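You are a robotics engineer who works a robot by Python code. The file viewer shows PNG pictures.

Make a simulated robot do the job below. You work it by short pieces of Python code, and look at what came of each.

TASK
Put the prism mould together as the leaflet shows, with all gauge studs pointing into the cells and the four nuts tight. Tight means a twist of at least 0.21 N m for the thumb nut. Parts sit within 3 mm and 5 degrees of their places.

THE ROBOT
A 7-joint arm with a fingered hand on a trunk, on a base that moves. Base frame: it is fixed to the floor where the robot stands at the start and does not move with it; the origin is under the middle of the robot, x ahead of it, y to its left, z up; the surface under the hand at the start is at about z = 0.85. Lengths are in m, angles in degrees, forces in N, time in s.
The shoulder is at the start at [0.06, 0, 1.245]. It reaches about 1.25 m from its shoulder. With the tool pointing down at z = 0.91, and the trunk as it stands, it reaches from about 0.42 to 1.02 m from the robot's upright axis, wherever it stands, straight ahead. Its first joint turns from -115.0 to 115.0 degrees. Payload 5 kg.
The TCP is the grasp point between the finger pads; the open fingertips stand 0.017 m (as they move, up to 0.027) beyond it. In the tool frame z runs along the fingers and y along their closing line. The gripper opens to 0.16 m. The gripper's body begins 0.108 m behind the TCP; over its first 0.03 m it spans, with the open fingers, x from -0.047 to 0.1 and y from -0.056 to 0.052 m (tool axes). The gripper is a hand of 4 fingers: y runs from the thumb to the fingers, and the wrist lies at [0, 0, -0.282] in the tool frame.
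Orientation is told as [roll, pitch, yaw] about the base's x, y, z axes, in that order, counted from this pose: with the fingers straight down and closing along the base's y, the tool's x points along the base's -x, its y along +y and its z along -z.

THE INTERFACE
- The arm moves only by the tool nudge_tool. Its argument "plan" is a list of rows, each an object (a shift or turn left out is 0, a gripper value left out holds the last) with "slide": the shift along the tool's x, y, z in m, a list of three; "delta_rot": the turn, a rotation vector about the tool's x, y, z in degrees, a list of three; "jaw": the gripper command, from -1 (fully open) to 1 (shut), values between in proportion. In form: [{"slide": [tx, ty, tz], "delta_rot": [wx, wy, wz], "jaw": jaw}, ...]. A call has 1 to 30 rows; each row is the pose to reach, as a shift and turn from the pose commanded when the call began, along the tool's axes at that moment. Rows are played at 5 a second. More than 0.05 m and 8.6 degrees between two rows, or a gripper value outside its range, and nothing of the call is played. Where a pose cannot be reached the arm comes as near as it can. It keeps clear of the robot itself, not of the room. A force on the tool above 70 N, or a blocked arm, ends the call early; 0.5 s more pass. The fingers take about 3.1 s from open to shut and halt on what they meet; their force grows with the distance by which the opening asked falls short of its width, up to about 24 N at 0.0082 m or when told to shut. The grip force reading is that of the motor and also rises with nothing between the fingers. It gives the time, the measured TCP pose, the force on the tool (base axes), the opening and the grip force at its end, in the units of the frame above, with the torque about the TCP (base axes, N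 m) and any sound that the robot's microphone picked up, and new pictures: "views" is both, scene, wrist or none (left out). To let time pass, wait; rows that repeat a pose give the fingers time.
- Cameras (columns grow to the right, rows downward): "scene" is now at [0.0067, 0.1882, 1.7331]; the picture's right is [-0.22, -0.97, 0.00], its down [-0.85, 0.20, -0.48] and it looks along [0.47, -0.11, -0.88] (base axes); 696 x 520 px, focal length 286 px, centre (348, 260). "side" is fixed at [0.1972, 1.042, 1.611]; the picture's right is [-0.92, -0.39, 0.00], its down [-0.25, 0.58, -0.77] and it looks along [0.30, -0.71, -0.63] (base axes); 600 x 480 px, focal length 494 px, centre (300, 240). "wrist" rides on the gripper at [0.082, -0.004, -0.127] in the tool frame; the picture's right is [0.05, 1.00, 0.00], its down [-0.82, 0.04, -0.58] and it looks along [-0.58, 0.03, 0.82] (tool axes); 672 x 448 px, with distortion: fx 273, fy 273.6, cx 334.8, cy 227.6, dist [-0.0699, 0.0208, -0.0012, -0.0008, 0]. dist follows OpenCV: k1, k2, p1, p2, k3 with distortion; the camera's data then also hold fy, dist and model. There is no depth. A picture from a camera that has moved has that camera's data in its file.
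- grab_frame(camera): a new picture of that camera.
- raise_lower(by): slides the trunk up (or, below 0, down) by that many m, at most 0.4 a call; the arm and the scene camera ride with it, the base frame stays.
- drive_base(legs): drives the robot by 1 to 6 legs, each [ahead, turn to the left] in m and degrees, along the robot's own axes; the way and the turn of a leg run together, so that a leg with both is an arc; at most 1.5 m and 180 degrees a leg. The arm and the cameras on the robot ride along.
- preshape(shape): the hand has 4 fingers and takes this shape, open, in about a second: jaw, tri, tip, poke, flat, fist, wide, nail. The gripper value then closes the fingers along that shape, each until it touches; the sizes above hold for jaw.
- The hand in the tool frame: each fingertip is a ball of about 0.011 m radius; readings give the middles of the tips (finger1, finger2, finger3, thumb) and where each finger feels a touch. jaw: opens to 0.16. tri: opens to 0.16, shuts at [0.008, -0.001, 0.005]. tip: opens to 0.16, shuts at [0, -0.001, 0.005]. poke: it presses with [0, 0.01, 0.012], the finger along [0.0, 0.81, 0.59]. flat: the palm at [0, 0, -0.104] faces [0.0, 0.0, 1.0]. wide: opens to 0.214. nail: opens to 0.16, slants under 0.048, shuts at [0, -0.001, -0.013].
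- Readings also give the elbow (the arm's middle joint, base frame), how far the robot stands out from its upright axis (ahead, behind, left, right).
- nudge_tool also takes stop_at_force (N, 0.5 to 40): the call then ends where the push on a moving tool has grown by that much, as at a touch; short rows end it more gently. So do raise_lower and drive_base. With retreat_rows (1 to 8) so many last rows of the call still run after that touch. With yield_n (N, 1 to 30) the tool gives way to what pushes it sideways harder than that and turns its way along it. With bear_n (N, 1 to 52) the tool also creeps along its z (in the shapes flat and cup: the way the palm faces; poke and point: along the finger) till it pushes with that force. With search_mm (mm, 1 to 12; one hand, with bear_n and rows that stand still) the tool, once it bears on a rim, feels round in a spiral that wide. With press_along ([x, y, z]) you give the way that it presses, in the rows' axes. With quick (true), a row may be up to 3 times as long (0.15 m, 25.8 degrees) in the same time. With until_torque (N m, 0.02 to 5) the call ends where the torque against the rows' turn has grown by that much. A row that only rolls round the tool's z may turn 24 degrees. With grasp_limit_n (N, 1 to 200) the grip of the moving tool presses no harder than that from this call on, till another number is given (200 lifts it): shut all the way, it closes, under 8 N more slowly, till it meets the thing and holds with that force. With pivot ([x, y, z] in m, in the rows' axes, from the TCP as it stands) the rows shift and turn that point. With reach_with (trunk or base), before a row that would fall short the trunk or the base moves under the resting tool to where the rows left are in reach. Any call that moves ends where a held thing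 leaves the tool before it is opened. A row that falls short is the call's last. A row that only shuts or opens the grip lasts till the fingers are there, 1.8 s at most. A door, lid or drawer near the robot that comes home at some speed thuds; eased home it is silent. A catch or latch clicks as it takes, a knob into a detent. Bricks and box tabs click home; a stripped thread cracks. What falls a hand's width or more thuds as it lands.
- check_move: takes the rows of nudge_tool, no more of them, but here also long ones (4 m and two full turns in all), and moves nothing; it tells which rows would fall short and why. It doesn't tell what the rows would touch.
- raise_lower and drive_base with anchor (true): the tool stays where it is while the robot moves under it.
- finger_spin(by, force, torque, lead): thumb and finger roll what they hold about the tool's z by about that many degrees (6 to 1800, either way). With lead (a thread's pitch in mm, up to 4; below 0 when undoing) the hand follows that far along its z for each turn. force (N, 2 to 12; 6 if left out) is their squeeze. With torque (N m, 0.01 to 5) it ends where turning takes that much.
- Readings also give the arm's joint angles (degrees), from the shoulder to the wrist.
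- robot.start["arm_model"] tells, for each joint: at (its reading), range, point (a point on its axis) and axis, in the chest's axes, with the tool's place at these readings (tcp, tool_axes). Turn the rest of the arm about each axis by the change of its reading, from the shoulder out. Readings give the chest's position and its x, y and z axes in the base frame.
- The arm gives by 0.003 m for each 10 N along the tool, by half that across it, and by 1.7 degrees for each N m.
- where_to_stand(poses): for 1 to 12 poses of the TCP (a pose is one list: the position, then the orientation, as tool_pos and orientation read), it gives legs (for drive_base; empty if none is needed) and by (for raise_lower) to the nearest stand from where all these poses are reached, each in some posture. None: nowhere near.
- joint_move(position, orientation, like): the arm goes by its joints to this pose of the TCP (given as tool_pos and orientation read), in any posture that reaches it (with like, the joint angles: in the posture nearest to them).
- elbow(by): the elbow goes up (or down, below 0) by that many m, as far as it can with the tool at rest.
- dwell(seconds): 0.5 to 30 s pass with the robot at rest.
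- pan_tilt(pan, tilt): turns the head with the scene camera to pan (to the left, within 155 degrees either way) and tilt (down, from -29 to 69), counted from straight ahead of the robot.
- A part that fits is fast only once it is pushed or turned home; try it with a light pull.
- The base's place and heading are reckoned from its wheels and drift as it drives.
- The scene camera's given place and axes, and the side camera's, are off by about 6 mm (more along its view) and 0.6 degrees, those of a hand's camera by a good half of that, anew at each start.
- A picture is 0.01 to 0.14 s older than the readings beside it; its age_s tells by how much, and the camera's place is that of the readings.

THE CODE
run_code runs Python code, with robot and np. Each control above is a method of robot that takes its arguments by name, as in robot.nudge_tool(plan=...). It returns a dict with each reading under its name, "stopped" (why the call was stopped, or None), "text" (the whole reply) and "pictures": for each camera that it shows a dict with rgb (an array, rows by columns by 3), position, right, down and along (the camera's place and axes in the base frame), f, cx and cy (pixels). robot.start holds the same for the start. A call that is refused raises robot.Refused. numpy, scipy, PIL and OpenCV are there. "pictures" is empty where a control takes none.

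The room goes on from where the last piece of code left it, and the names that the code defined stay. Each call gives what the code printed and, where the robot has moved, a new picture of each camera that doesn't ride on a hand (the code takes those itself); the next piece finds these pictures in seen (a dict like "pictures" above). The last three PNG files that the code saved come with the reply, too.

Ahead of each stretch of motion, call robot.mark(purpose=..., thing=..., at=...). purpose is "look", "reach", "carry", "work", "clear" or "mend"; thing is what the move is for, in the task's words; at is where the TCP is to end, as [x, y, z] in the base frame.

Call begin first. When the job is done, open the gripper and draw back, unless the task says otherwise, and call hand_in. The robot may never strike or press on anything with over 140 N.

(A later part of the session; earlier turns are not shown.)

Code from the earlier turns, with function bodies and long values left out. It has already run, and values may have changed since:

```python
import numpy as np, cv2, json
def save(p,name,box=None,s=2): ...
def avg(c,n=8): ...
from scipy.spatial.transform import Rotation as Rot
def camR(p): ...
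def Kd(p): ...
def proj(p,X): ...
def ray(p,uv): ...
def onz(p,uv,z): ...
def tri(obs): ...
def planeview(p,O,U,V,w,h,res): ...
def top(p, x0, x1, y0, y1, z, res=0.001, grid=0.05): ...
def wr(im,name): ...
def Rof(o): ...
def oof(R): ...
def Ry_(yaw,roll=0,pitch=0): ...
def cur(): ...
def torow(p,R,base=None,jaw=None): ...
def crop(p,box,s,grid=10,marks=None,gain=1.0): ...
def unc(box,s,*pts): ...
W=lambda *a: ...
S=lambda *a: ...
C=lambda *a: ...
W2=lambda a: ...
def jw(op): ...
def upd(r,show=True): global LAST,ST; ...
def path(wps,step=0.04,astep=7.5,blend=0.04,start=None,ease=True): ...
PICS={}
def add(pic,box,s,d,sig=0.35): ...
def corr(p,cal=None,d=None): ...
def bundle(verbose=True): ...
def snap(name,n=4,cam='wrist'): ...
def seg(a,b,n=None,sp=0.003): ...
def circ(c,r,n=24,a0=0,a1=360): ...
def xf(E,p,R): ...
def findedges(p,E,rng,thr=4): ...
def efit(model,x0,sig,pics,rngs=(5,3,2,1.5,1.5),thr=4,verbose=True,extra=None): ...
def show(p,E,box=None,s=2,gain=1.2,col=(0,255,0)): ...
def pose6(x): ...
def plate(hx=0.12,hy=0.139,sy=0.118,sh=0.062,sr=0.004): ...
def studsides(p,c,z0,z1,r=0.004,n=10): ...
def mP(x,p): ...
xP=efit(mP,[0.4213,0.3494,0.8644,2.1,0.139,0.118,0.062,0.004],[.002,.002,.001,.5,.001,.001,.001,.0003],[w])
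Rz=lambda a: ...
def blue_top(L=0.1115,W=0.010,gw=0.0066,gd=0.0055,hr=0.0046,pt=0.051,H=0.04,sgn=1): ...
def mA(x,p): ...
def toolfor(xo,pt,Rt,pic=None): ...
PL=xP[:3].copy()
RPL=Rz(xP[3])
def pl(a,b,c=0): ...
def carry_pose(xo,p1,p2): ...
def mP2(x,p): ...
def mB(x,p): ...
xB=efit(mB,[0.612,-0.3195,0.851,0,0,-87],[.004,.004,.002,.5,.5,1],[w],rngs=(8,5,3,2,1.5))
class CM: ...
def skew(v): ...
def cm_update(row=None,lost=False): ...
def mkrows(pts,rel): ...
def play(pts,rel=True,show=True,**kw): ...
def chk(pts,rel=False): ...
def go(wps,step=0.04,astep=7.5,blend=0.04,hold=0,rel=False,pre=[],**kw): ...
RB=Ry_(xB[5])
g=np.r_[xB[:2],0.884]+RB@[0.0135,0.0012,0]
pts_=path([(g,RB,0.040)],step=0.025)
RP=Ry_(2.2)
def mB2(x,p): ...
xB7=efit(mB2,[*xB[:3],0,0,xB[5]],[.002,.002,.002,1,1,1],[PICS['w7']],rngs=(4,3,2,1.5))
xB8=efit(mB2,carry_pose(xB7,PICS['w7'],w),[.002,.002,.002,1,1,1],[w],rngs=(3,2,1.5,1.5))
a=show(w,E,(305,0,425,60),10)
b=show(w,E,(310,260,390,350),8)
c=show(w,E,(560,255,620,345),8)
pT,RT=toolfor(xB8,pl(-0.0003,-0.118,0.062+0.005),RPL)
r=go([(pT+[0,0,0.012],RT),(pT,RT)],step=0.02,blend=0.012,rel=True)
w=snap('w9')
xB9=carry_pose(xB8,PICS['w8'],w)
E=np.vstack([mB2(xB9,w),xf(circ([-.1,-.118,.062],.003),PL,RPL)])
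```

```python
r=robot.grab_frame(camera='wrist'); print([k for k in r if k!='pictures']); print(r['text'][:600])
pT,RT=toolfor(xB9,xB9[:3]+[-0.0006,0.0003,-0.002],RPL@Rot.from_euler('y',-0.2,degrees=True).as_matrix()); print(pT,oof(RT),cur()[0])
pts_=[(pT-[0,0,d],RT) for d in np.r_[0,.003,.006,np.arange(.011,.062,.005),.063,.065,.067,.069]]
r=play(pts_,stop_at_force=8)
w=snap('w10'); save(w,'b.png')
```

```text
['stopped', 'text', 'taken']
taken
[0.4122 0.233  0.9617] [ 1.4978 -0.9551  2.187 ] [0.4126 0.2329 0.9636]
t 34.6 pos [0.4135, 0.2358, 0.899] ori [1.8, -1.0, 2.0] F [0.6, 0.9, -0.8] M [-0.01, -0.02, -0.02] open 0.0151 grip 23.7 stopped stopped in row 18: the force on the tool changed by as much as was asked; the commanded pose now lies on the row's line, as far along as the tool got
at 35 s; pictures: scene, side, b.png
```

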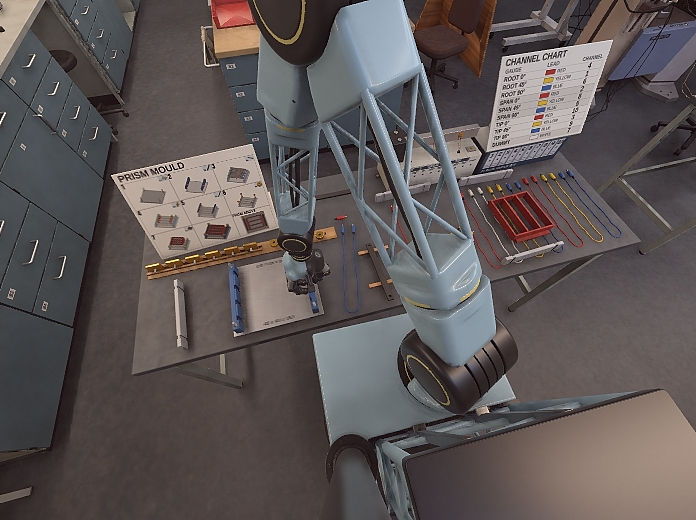

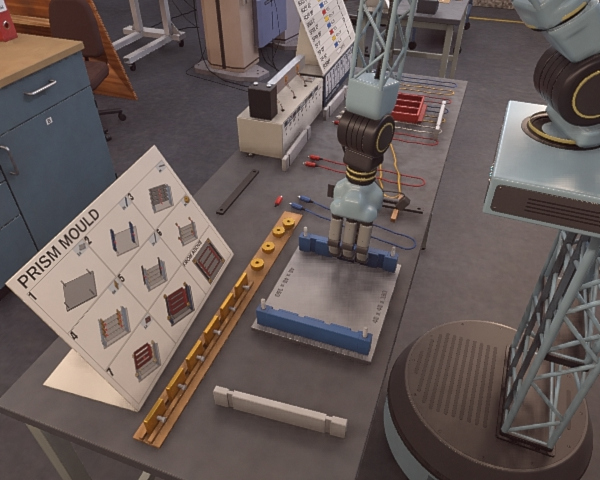

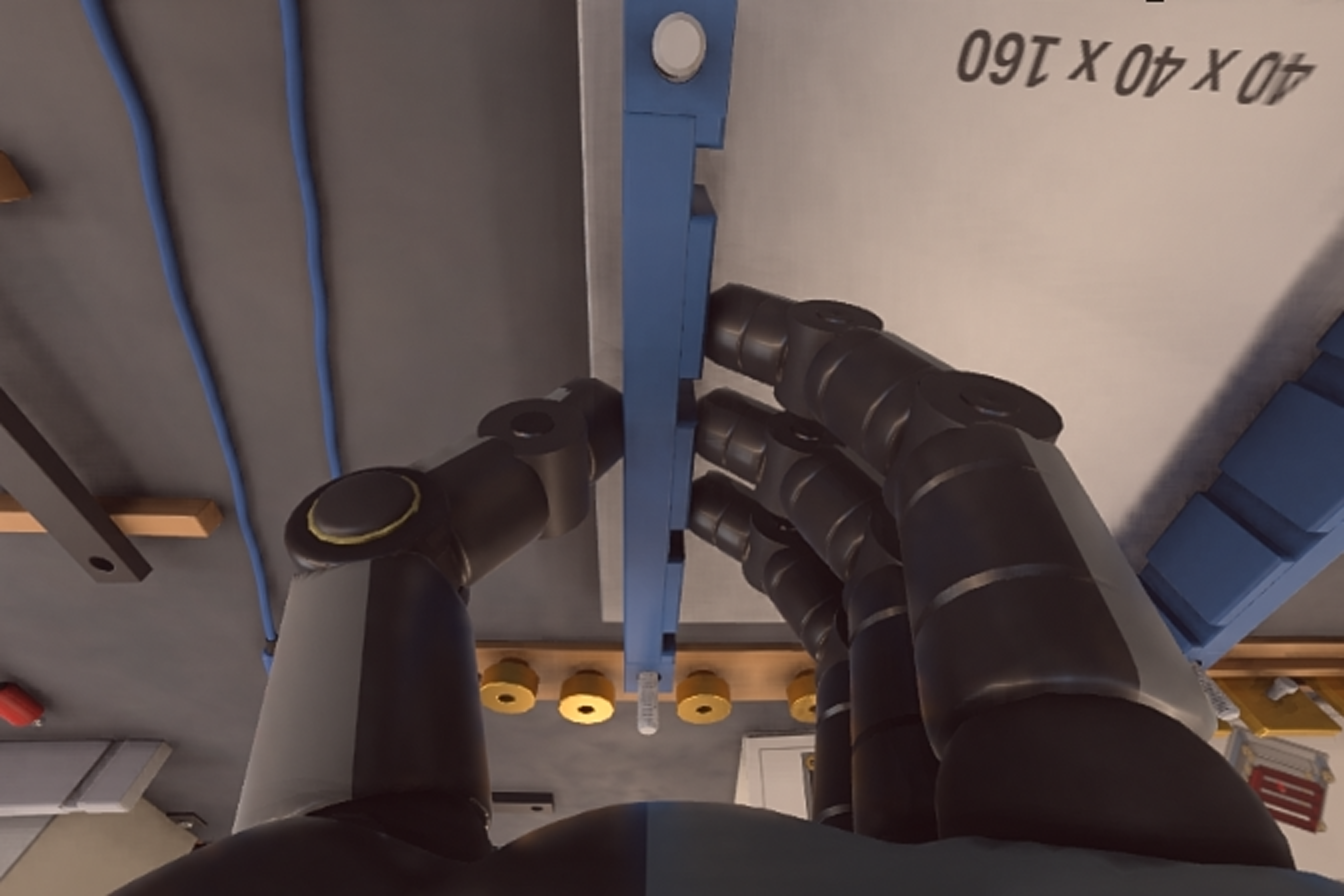

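```python
def toolcam(p):
    q=dict(p); Rt=p['Rt']
    q['position']=Rt.T@(p['position']-p['tcp']); 
    for k in('right','down','along'): q[k]=Rt.T@p[k]
    return q
def onx(q,uv,x):
    v=ray(q,uv); return q['position']+v*(x-q['position'][0])/v[0]
for nm,d in [('w2',dict(fDIP=((843,315),.043),fPIP=((997,402),.045),fPIPout=((1069,428),.044),fDIPout=((892,328),.042),fbase=((1221,720),.044),tIP=((538,425),.013),tIPout=((485,432),.012),tMCP=((371,500),.016),tMCPout=((293,535),.014),tbase=((238,830),.014))),
             ('w1',dict(fDIP=((906,322),.043),fPIP=((1061,412),.045),fPIPout=((1139,442),.044),fDIPout=((956,335),.042),fbase=((1249,750),.044),tIP=((484,425),.013),tIPout=((428,432),.012),tMCP=((315,510),.016),tMCPout=((233,548),.014),tbase=((220,830),.014)))]:
    q=toolcam(PICS[nm]); print(nm,q['position'],PICS[nm]['tips'].tolist())
    for k,(uv,x) in d.items(): print('  ',k,onx(q,W2(uv),x))
# grey wall: origin bottom centre, x along
def grey_top(L=0.112,W=0.0058,gc=0.083,gw=0.004,gd=0.003,H=0.04):
    E=[seg([L,-W,H],[L,W,H],6),seg([-L,-W,H],[-L,W,H],6)]
    for s in(1,-1):
        E+=[seg([-gc+gw,s*W,H],[gc-gw,s*W,H],40),seg([gc+gw,s*W,H],[L,s*W,H],8),seg([-L,s*W,H],[-gc-gw,s*W,H],8)]
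        for c in(-gc,gc):
            E+=[seg([c-gw*.7,s*(W-gd),H],[c+gw*.7,s*(W-gd),H],3),seg([c-gw,s*(W-gd*.7),H],[c-gw,s*(W-gd*.2),H],2),seg([c+gw,s*(W-gd*.7),H],[c+gw,s*(W-gd*.2),H],2)]
    return np.vstack(E)
sc=snap('scene2',8,'scene'); sd_=snap('side2',8,'side')
ims=[top(q,0.28,0.56,0.58,0.70,0.891,res=0.0004,grid=0.02) for q in(PICS['scene0'],PICS['side0'],PICS['w3'],PICS['w4'])]
wr(np.hstack(ims),'a.png')
ims=[top(q,0.69,0.77,-0.33,-0.05,0.891,res=0.00025,grid=0.02) for q in(PICS['w1'],PICS['w6'],PICS['w8'])]
wr(np.vstack(ims),'b.png')
```

```text
w2 [ 0.0829 -0.0028 -0.1279] [[0.0297, 0.0174, 0.0052], [-0.0005, 0.0169, 0.0067], [-0.0298, 0.0171, 0.0068], [0.0003, -0.0214, 0.004]]
   fDIP [ 0.043   0.0349 -0.0177]
   fPIP [ 0.045   0.0486 -0.0565]
   fPIPout [ 0.044   0.0579 -0.0614]
   fDIPout [ 0.042   0.0448 -0.0208]
   fbase [ 0.044   0.0433 -0.1063]
   tIP [ 0.013  -0.0313 -0.0192]
   tIPout [ 0.012  -0.0433 -0.0217]
   tMCP [ 0.016  -0.0555 -0.0521]
   tMCPout [ 0.014  -0.0665 -0.0602]
   tbase [ 0.014  -0.0471 -0.1057]
w1 [ 0.0831 -0.0028 -0.1276] [[0.0299, 0.0308, 0.0067], [0.0003, 0.0325, 0.0059], [-0.0305, 0.033, 0.005], [-0.0001, -0.0357, 0.0045]]
   fDIP [ 0.043   0.0482 -0.019 ]
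   fPIP [ 0.045   0.0581 -0.0581]
   fPIPout [ 0.044   0.0672 -0.0641]
   fDIPout [ 0.042   0.0583 -0.022 ]
   fbase [ 0.044   0.0437 -0.1083]
   tIP [ 0.013  -0.0439 -0.0196]
   tIPout [ 0.012  -0.0565 -0.0221]
   tMCP [ 0.016  -0.0646 -0.0549]
   tMCPout [ 0.014  -0.0753 -0.0634]
   tbase [ 0.014  -0.0493 -0.1054]
at 35 s; pictures: a.png, b.png
```

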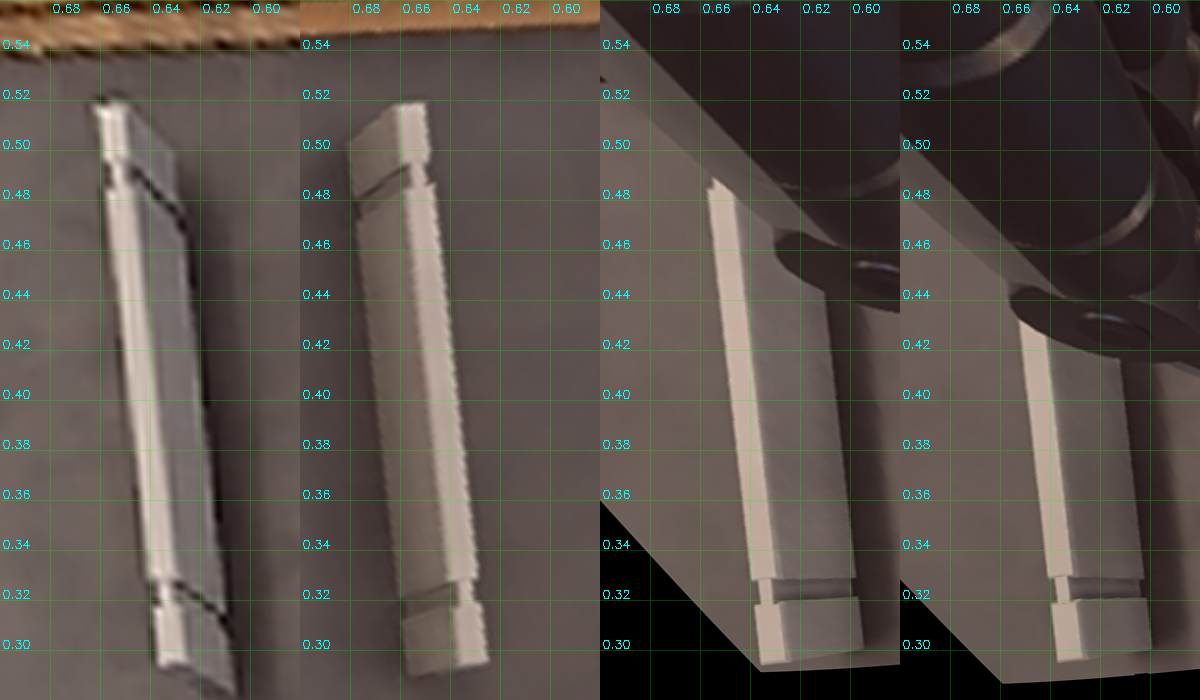

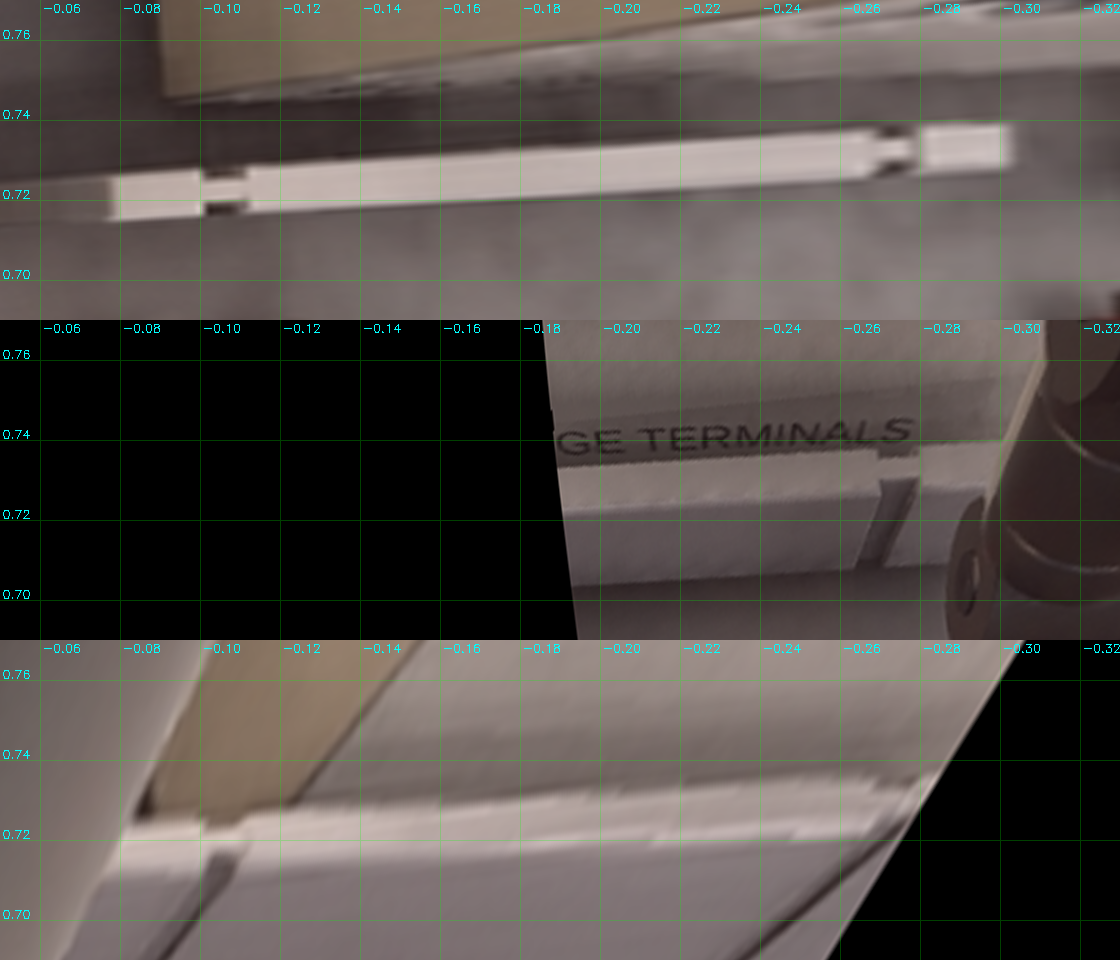

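```python
ims=[top(q,0.66,0.86,-0.8,-0.05,0.851,res=0.0005,grid=0.02) for q in(PICS['scene1'],PICS['side0'],PICS['w6'])]
wr(np.vstack(ims),'a.png')
wr(crop(PICS['w6'],(360,280,460,420),9,gain=1.4),'b.png')
wr(crop(PICS['side0'],(230,20,380,180),8,gain=1.3),'c.png')
q=PICS['w1']; v=ray(q,unc((100,180),4,(1014,855))[0]); t=(-0.14-q['position'][1])/v[1]; print('box top corner',q['position']+t*v)
```

```text
box top corner [ 0.7488 -0.14    0.9641]
at 35 s; pictures: a.png, b.png, c.png
```

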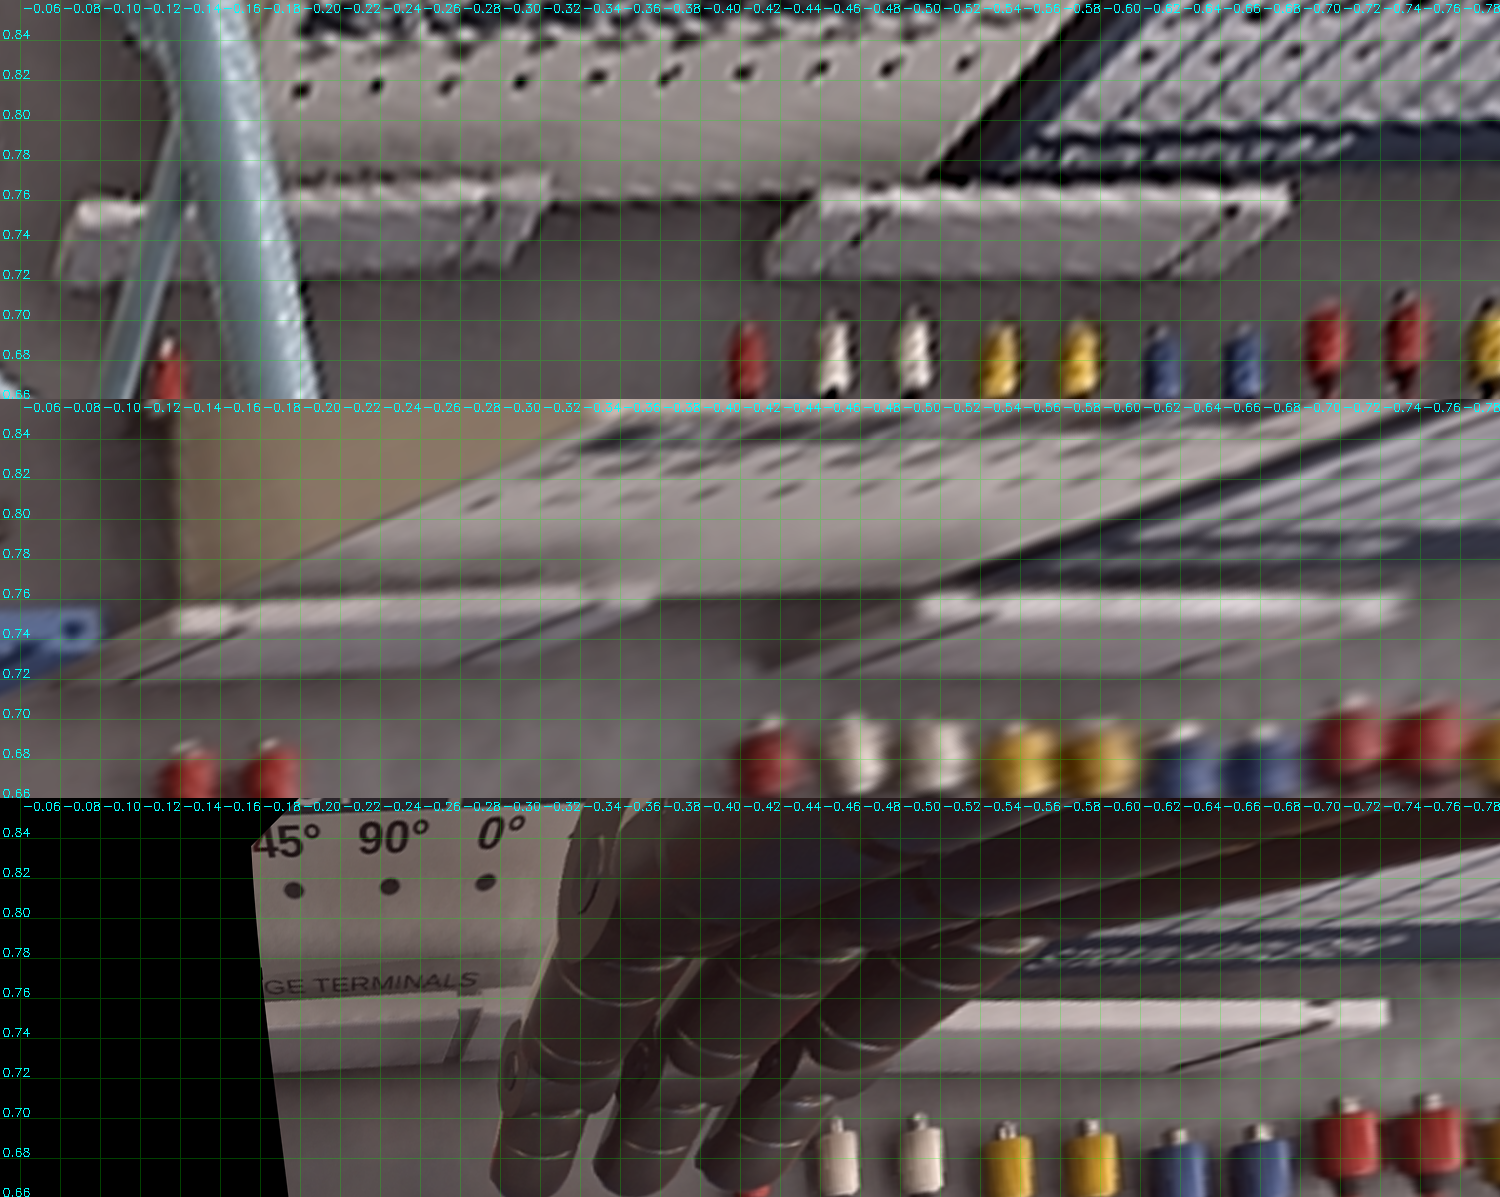

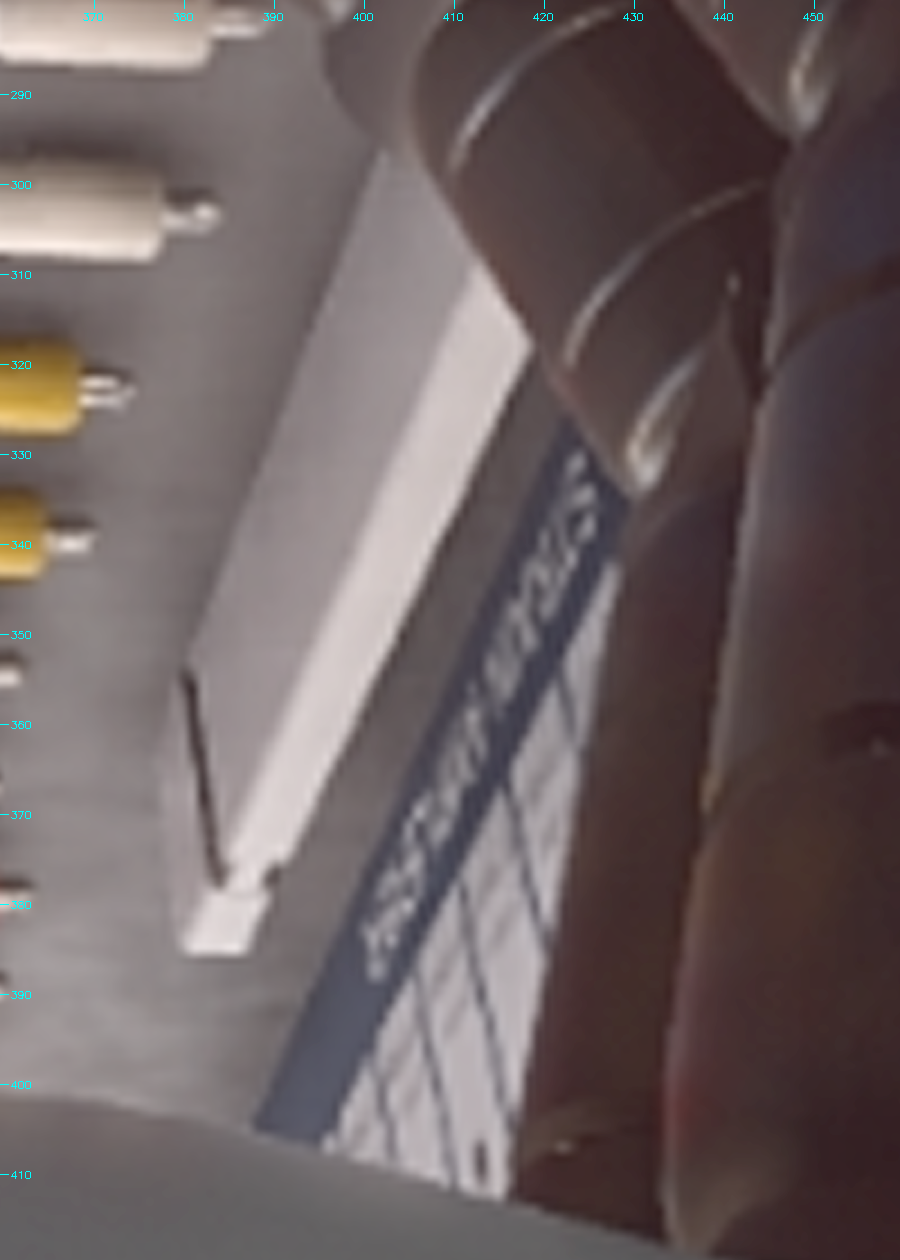

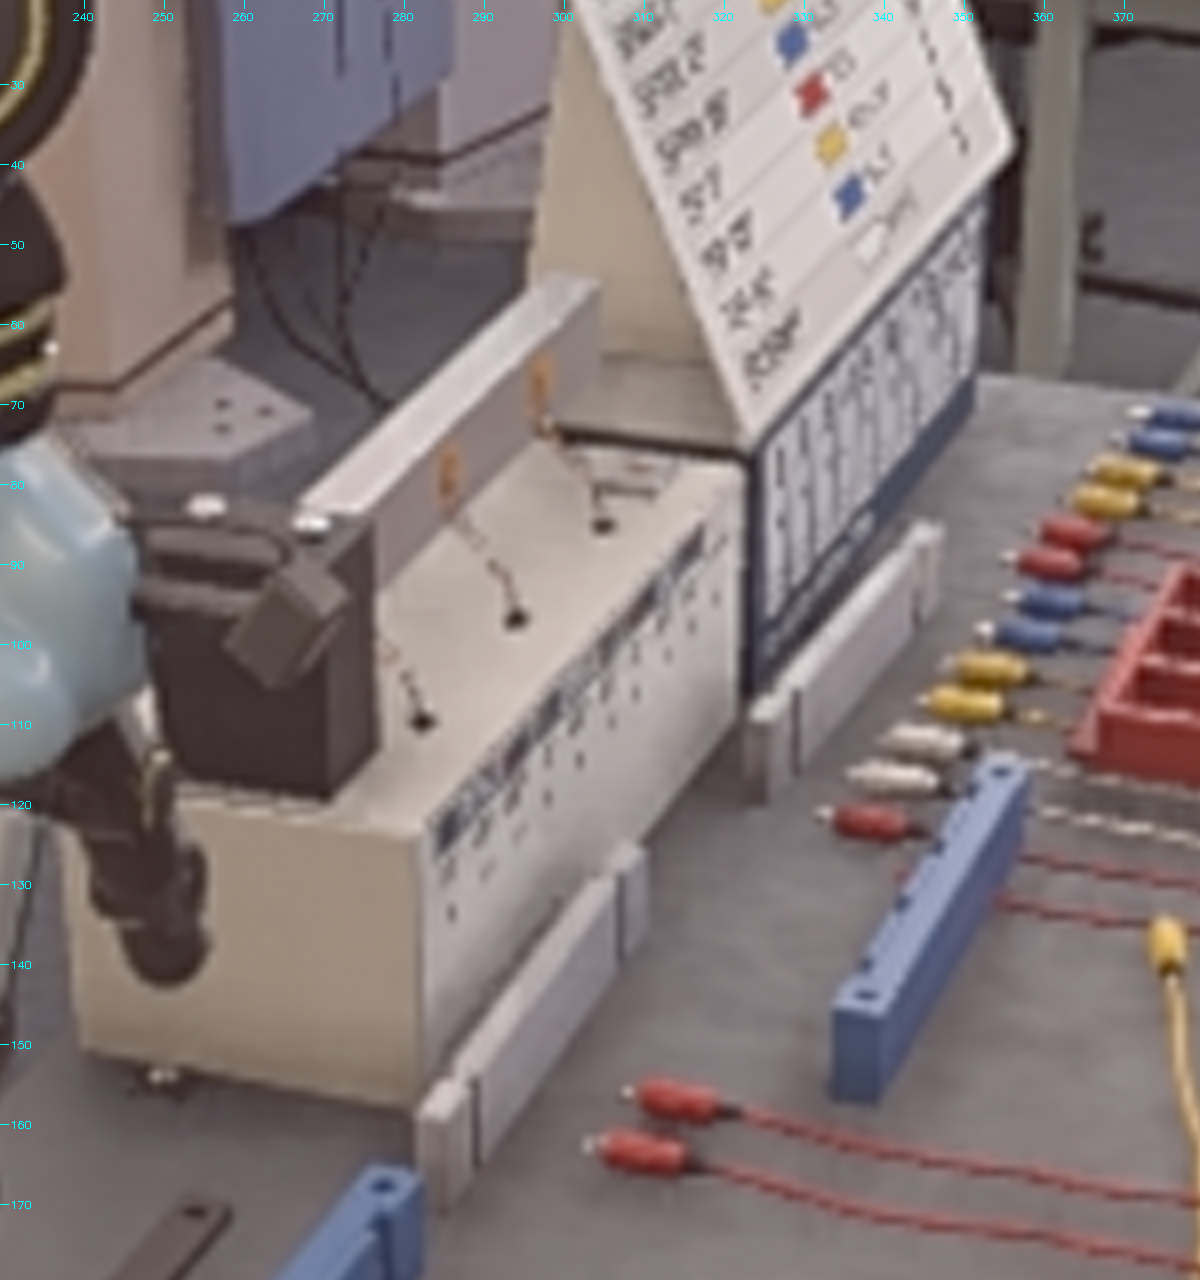

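```python
p0,Rc=cur()
robot.mark(purpose='clear',thing='second blue end wall',at=[float(p0[0]),float(p0[1]),0.97])
play([(p0,Rc,0.036)])
RG=Ry_(6.4); g=np.array([0.407,0.644,0.885])+RG@[0.022,0.002,0]
robot.mark(purpose='reach',thing='first grey partition wall',at=g.tolist())
r=go([(p0+[0,0,0.08],Rc),(g+[0,0,0.09],RG),(g+[0,0,0.045],RG)],step=0.04,blend=0.03)
w=snap('w11'); save(w,'a.png')
def mG0(x,p): return xf(grey_top(*x[6:11]),*pose6(x))
xG=efit(mG0,[0.407,0.644,0.851,0,0,6.4,0.112,0.0058,0.0835,0.0045,0.003],[.003,.003,.001,.2,.2,1,.002,.0005,.002,.001,.001],[w],rngs=(8,5,3,2,1.5))
wr(np.hstack([show(w,mG0(xG,w),(300,0,390,150),7),show(w,mG0(xG,w),(290,200,380,350),7)]),'b.png')
```

```text
t 36.1 pos [0.4129, 0.2341, 0.9] ori [1.9, -1.0, 2.0] F [-0.2, 0.3, 0.2] M [0.0, -0.02, 0.0] open 0.0377 grip 0.0 stopped None
t 39.4 pos [0.3839, 0.643, 0.9292] ori [0.0, -0.3, 6.4] F [0.2, 0.5, 0.3] M [0.03, 0.02, -0.02] open 0.0371 grip 0.1 stopped None
fit [ 0.4081  0.6443  0.8514 -0.0103  0.0499  6.4211  0.1133  0.0059  0.0843  0.0046  0.0031] 
 sd [0.0006 0.0002 0.0009 0.1992 0.1729 0.0308 0.0006 0.     0.0005 0.0001 0.0001] n 152 med 0.17 inl 0.95
at 39 s; pictures: scene, side, a.png, b.png
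```

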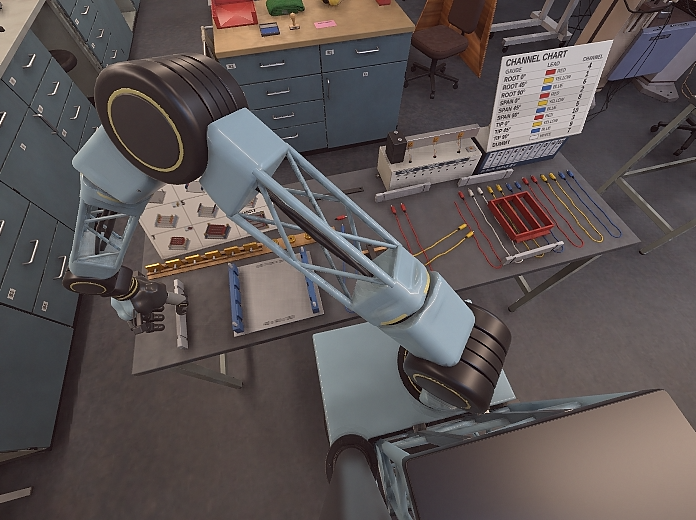

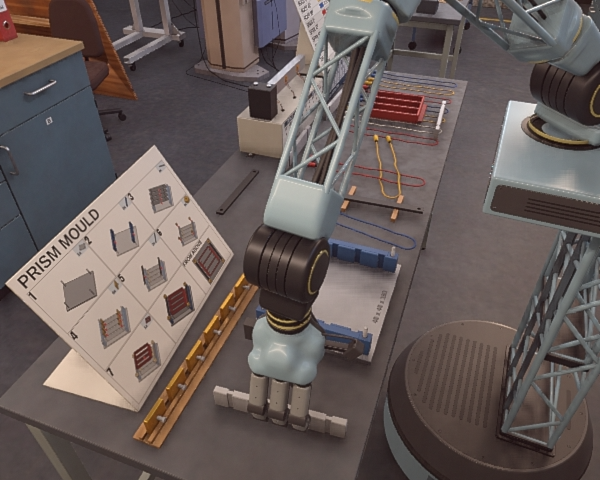

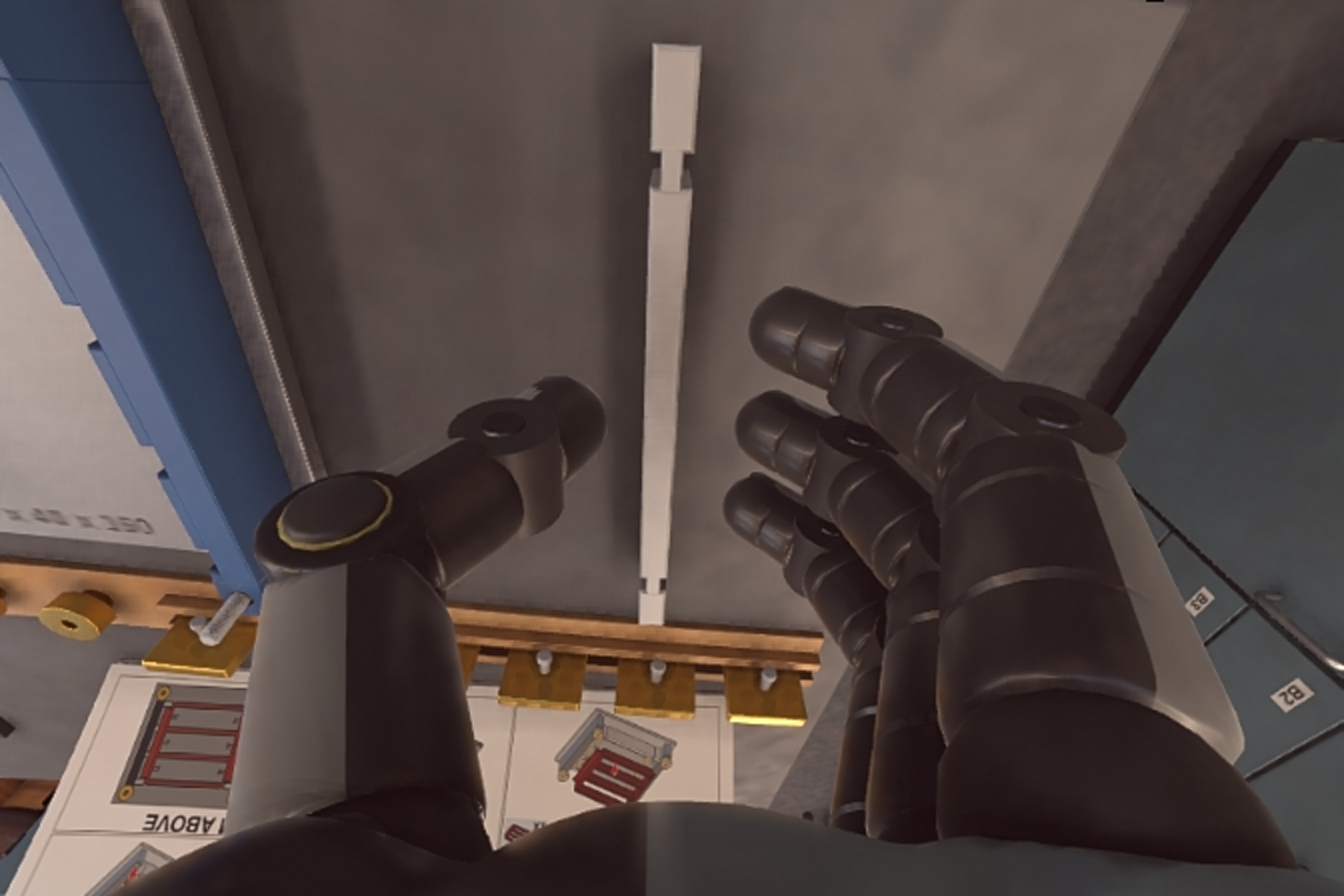

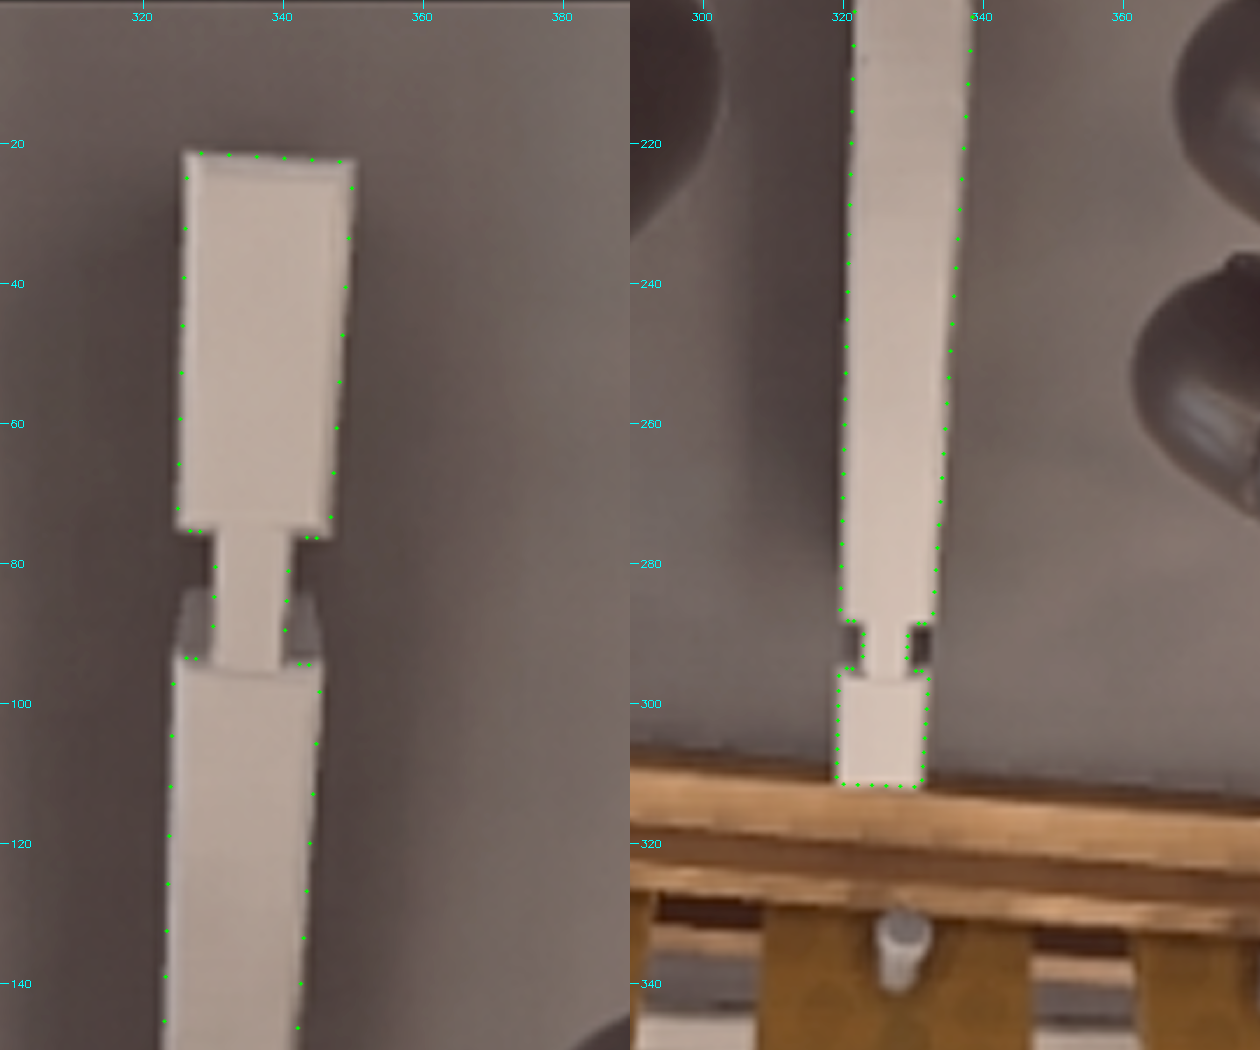

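```python
GP=(0.113,0.0059,0.084,0.0045,0.003)
def mG(x,p): return xf(grey_top(*GP),*pose6(x))
RG=Ry_(xG[5]); g=np.r_[xG[:2],0.885]+RG@[0.0235,0.002,0]
r=play(path([(g,RG,0.028)],step=0.02)+[(g,RG,0.0),(g,RG,0.0)])
print(r['fingertips'],r.get('touch'))
w=snap('w12')
xG1=efit(mG,[*xG[:3],0,0,xG[5]],[.002,.002,.001,.5,.5,1],[w],rngs=(4,3,2,1.5))
assert 0.004<r['opening']<0.014
RS=Rz(xP[3]-90); SL=[-0.0776,-0.0259,0.0259,0.0776]
pT,RT=toolfor(xG1,pl(SL[3],0,0.052),RS,w); print(pT,oof(RT))
robot.mark(purpose='carry',thing='first grey partition wall',at=(pT-[0,0,.052]).tolist())
r=go([(g+[0,0,0.11],RG),(pT+[0,0,0.045],RT),(pT,RT)],step=0.035,blend=0.03)
w=snap('w13'); save(w,'a.png')
xG2=efit(mG,carry_pose(xG1,PICS['w12'],w),[.002,.002,.001,.5,1,1],[w],rngs=(4,3,2,1.5))
BP=(0.1118,0.0099,0.007,0.0055,0.0046,0.0517)
def blues(x,p=None):
    o=np.array(x[:3]);R=Rz(x[3])
    return np.vstack([xf(blue_top(*BP,sgn=1),o+R@[0,.118,0],R),xf(blue_top(*BP,sgn=-1),o+R@[0,-.118,0],R)])
E=np.vstack([mG(xG2,w),blues([*PL,xP[3]])])
wr(np.vstack([show(w,E,(220,0,460,90),5),show(w,E,(220,280,460,370),5)]),'b.png')
print(RPL.T@(xG2[:3]-PL))
```

```text
t 42.3 pos [0.3839, 0.6445, 0.8846] ori [0.1, -0.2, 6.4] F [-0.3, 2.0, -0.1] M [0.11, 0.0, 0.07] open 0.008 grip 24.5 stopped None
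[[0.0298, 0.01, 0.0063], [-0.0004, 0.0104, 0.0064], [-0.0299, 0.0097, 0.0065], [0.0005, -0.0195, 0.0038]] [[0.0298, 0.002, 0.0065], [0.0, 0.0018, 0.0055], [-0.0301, 0.0013, 0.0058], [-0.0006, -0.0105, 0.0044]]
fit [ 0.4064  0.6445  0.8507 -0.0518 -0.1472  6.3827] 
 sd [0.0001 0.0003 0.0002 0.4774 0.1125 0.0249] n 152 med 0.17 inl 0.87
[0.5    0.3751 0.951 ] [  0.1519  -0.0529 -87.7824]
t 46.4 pos [0.4996, 0.3749, 0.9489] ori [0.6, -0.4, -87.9] F [-0.5, -0.1, -8.0] M [0.19, 0.0, 0.01] open 0.0076 grip 24.3 stopped None
fit [  0.4987   0.3527   0.918    0.4254   1.542  -88.0187] 
 sd [0.0003 0.0002 0.0003 0.485  0.1761 0.0407] n 134 med 0.48 inl 0.55
[ 0.078  -0.0001  0.0529]
at 46 s; pictures: scene, side, a.png, b.png
```

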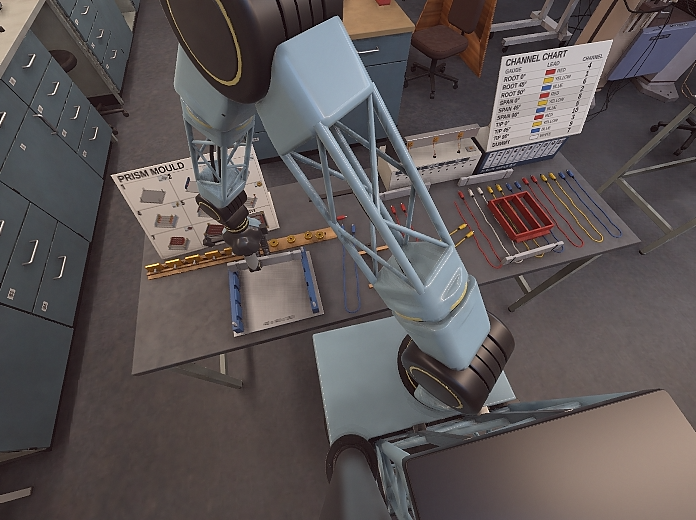

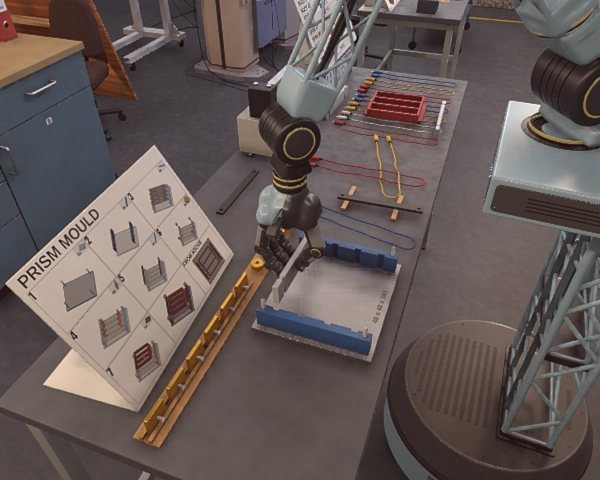

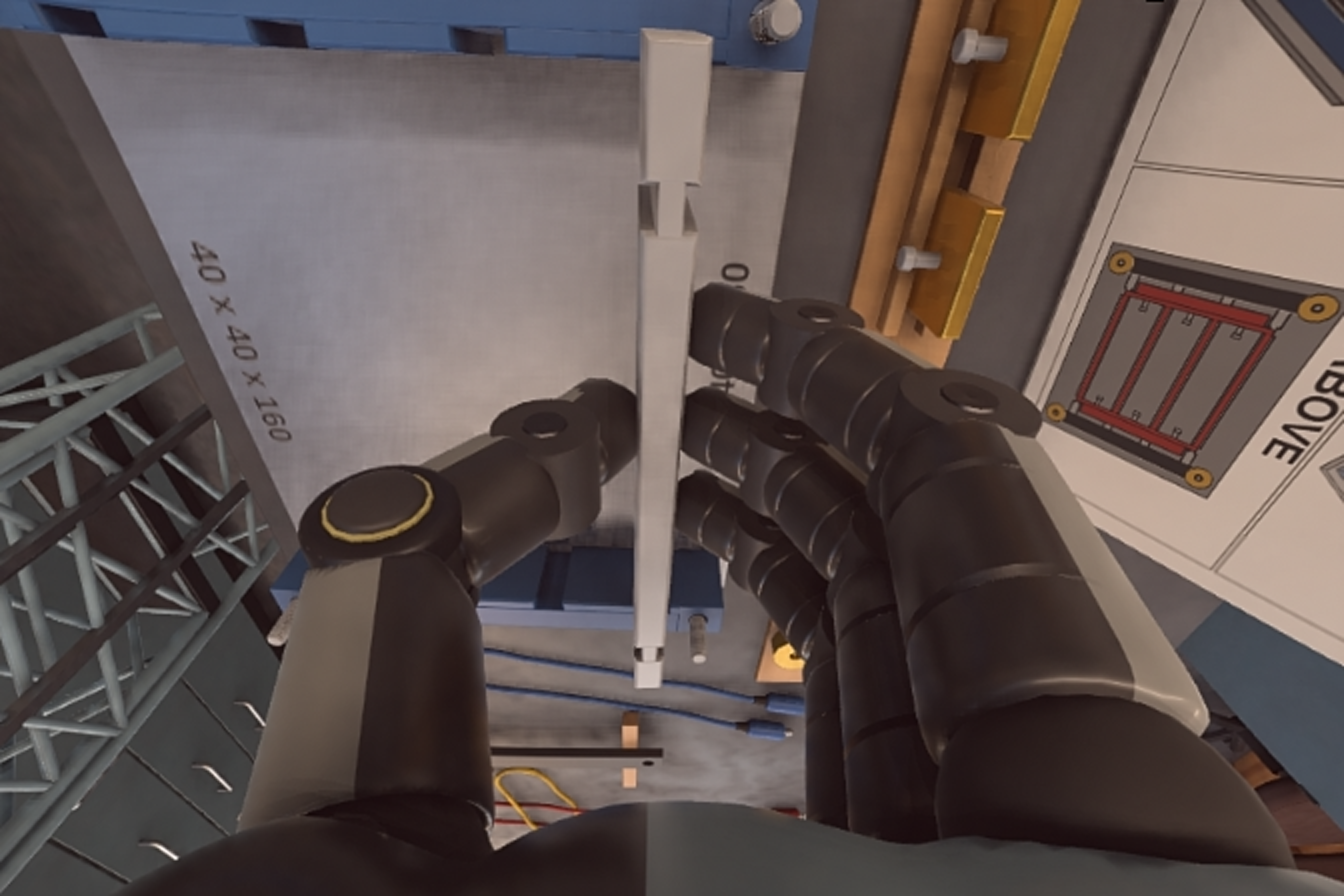

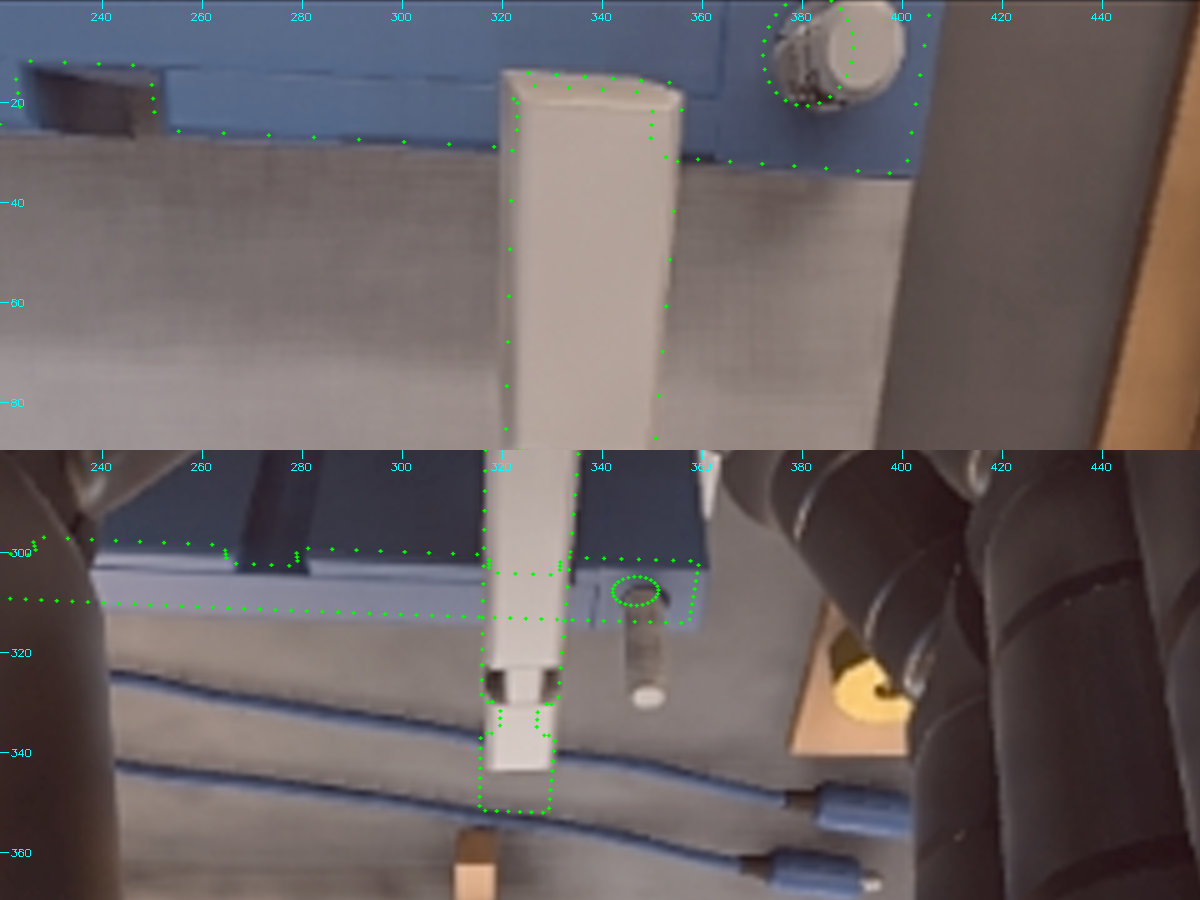

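```python
def score(model,x,p,rng=2):
    E=model(x,p); q,n,ok=findedges(p,E,rng); d=((proj(p,E[:,:3])-q)*n).sum(1)
    return float((ok&(abs(d)<0.7)).sum()/len(E))
def rot_about(x,c,rv):
    po,Ro=pose6(x); D=Rot.from_rotvec(rv,degrees=True).as_matrix()
    return np.r_[c+D@(po-c),Rot.from_matrix(D@Ro).as_euler('xyz',degrees=True)]
def grey_top(L=0.113,W=0.006,gc=0.084,gw=0.0045,gd=0.003,H=0.04,ch=0.0012):
    E=[seg([L,-W+ch,H-ch*0],[L,W-ch,H-ch*0],6),seg([-L,-W+ch,H-ch],[-L,W-ch,H-ch],6)]
    E[0]=seg([L-ch,-W+ch,H],[L-ch,W-ch,H],6)
    for s in(1,-1):
        E+=[seg([-gc+gw,s*W,H-ch],[gc-gw,s*W,H-ch],40),seg([gc+gw,s*W,H-ch],[L,s*W,H-ch],8),seg([-L,s*W,H-ch],[-gc-gw,s*W,H-ch],8)]
        for c in(-gc,gc):
            E+=[seg([c-gw*.7,s*(W-gd),H],[c+gw*.7,s*(W-gd),H],3),seg([c-gw,s*(W-gd*.8),H],[c-gw,s*(W-gd*.3),H],3),seg([c+gw,s*(W-gd*.8),H],[c+gw,s*(W-gd*.3),H],3)]
    return np.vstack(E)
xg=efit(mG0,[*xG[:6],0.114,0.006,0.084,0.0045,0.003],[.003,.003,.0005,.1,.1,1,.002,.0005,.002,.001,.001],[PICS['w11']],rngs=(3,2,1.5))
GP=tuple(xg[6:])
def heldfit(model,x0,p,pit=(-1,0,1.5,3,4.5,6),sig=(.001,.001,.001,.7,1,1)):
    best=None
    for a in pit:
        xs=rot_about(x0,p['tcp']+p['Rt']@[0,0,.005],-p['Rt'][:,1]*-a)
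        x=efit(model,xs,sig,[p],rngs=(4,2.5,1.5,1.5),verbose=False); s=score(model,x,p)
        if best is None or s>best[0]: best=(s,x)
    print('held',best[1].round(4),'score',round(best[0],2)); return best[1]
xG2=heldfit(mG,carry_pose(xG1,PICS['w12'],w),w)
xM=efit(blues,[*PL,xP[3]],[.002,.002,.0007,.3],[w],rngs=(4,3,2,1.5))
E=np.vstack([mG(xG2,w),blues(xM)])
wr(np.vstack([show(w,E,(220,0,460,130),5),show(w,E,(220,280,460,370),5)]),'b.png')
print(Rz(xM[3]).T@(xG2[:3]-xM[:3]))
```

```text
fit [ 0.4086  0.6444  0.8515 -0.0117  0.0372  6.421   0.1139  0.006   0.0848  0.0047  0.0031] 
 sd [0.0003 0.0001 0.0005 0.0999 0.0965 0.031  0.0004 0.     0.0003 0.0001 0.0001] n 160 med 0.17 inl 0.94
held [  0.4984   0.354    0.9156   0.0678   4.2719 -87.7338] score 0.72
fit [0.4222 0.3492 0.8665 2.3412] 
 sd [0.0001 0.     0.0001 0.0232] n 209 med 0.36 inl 0.72
[0.0763 0.0016 0.0491]
at 46 s; pictures: b.png
```

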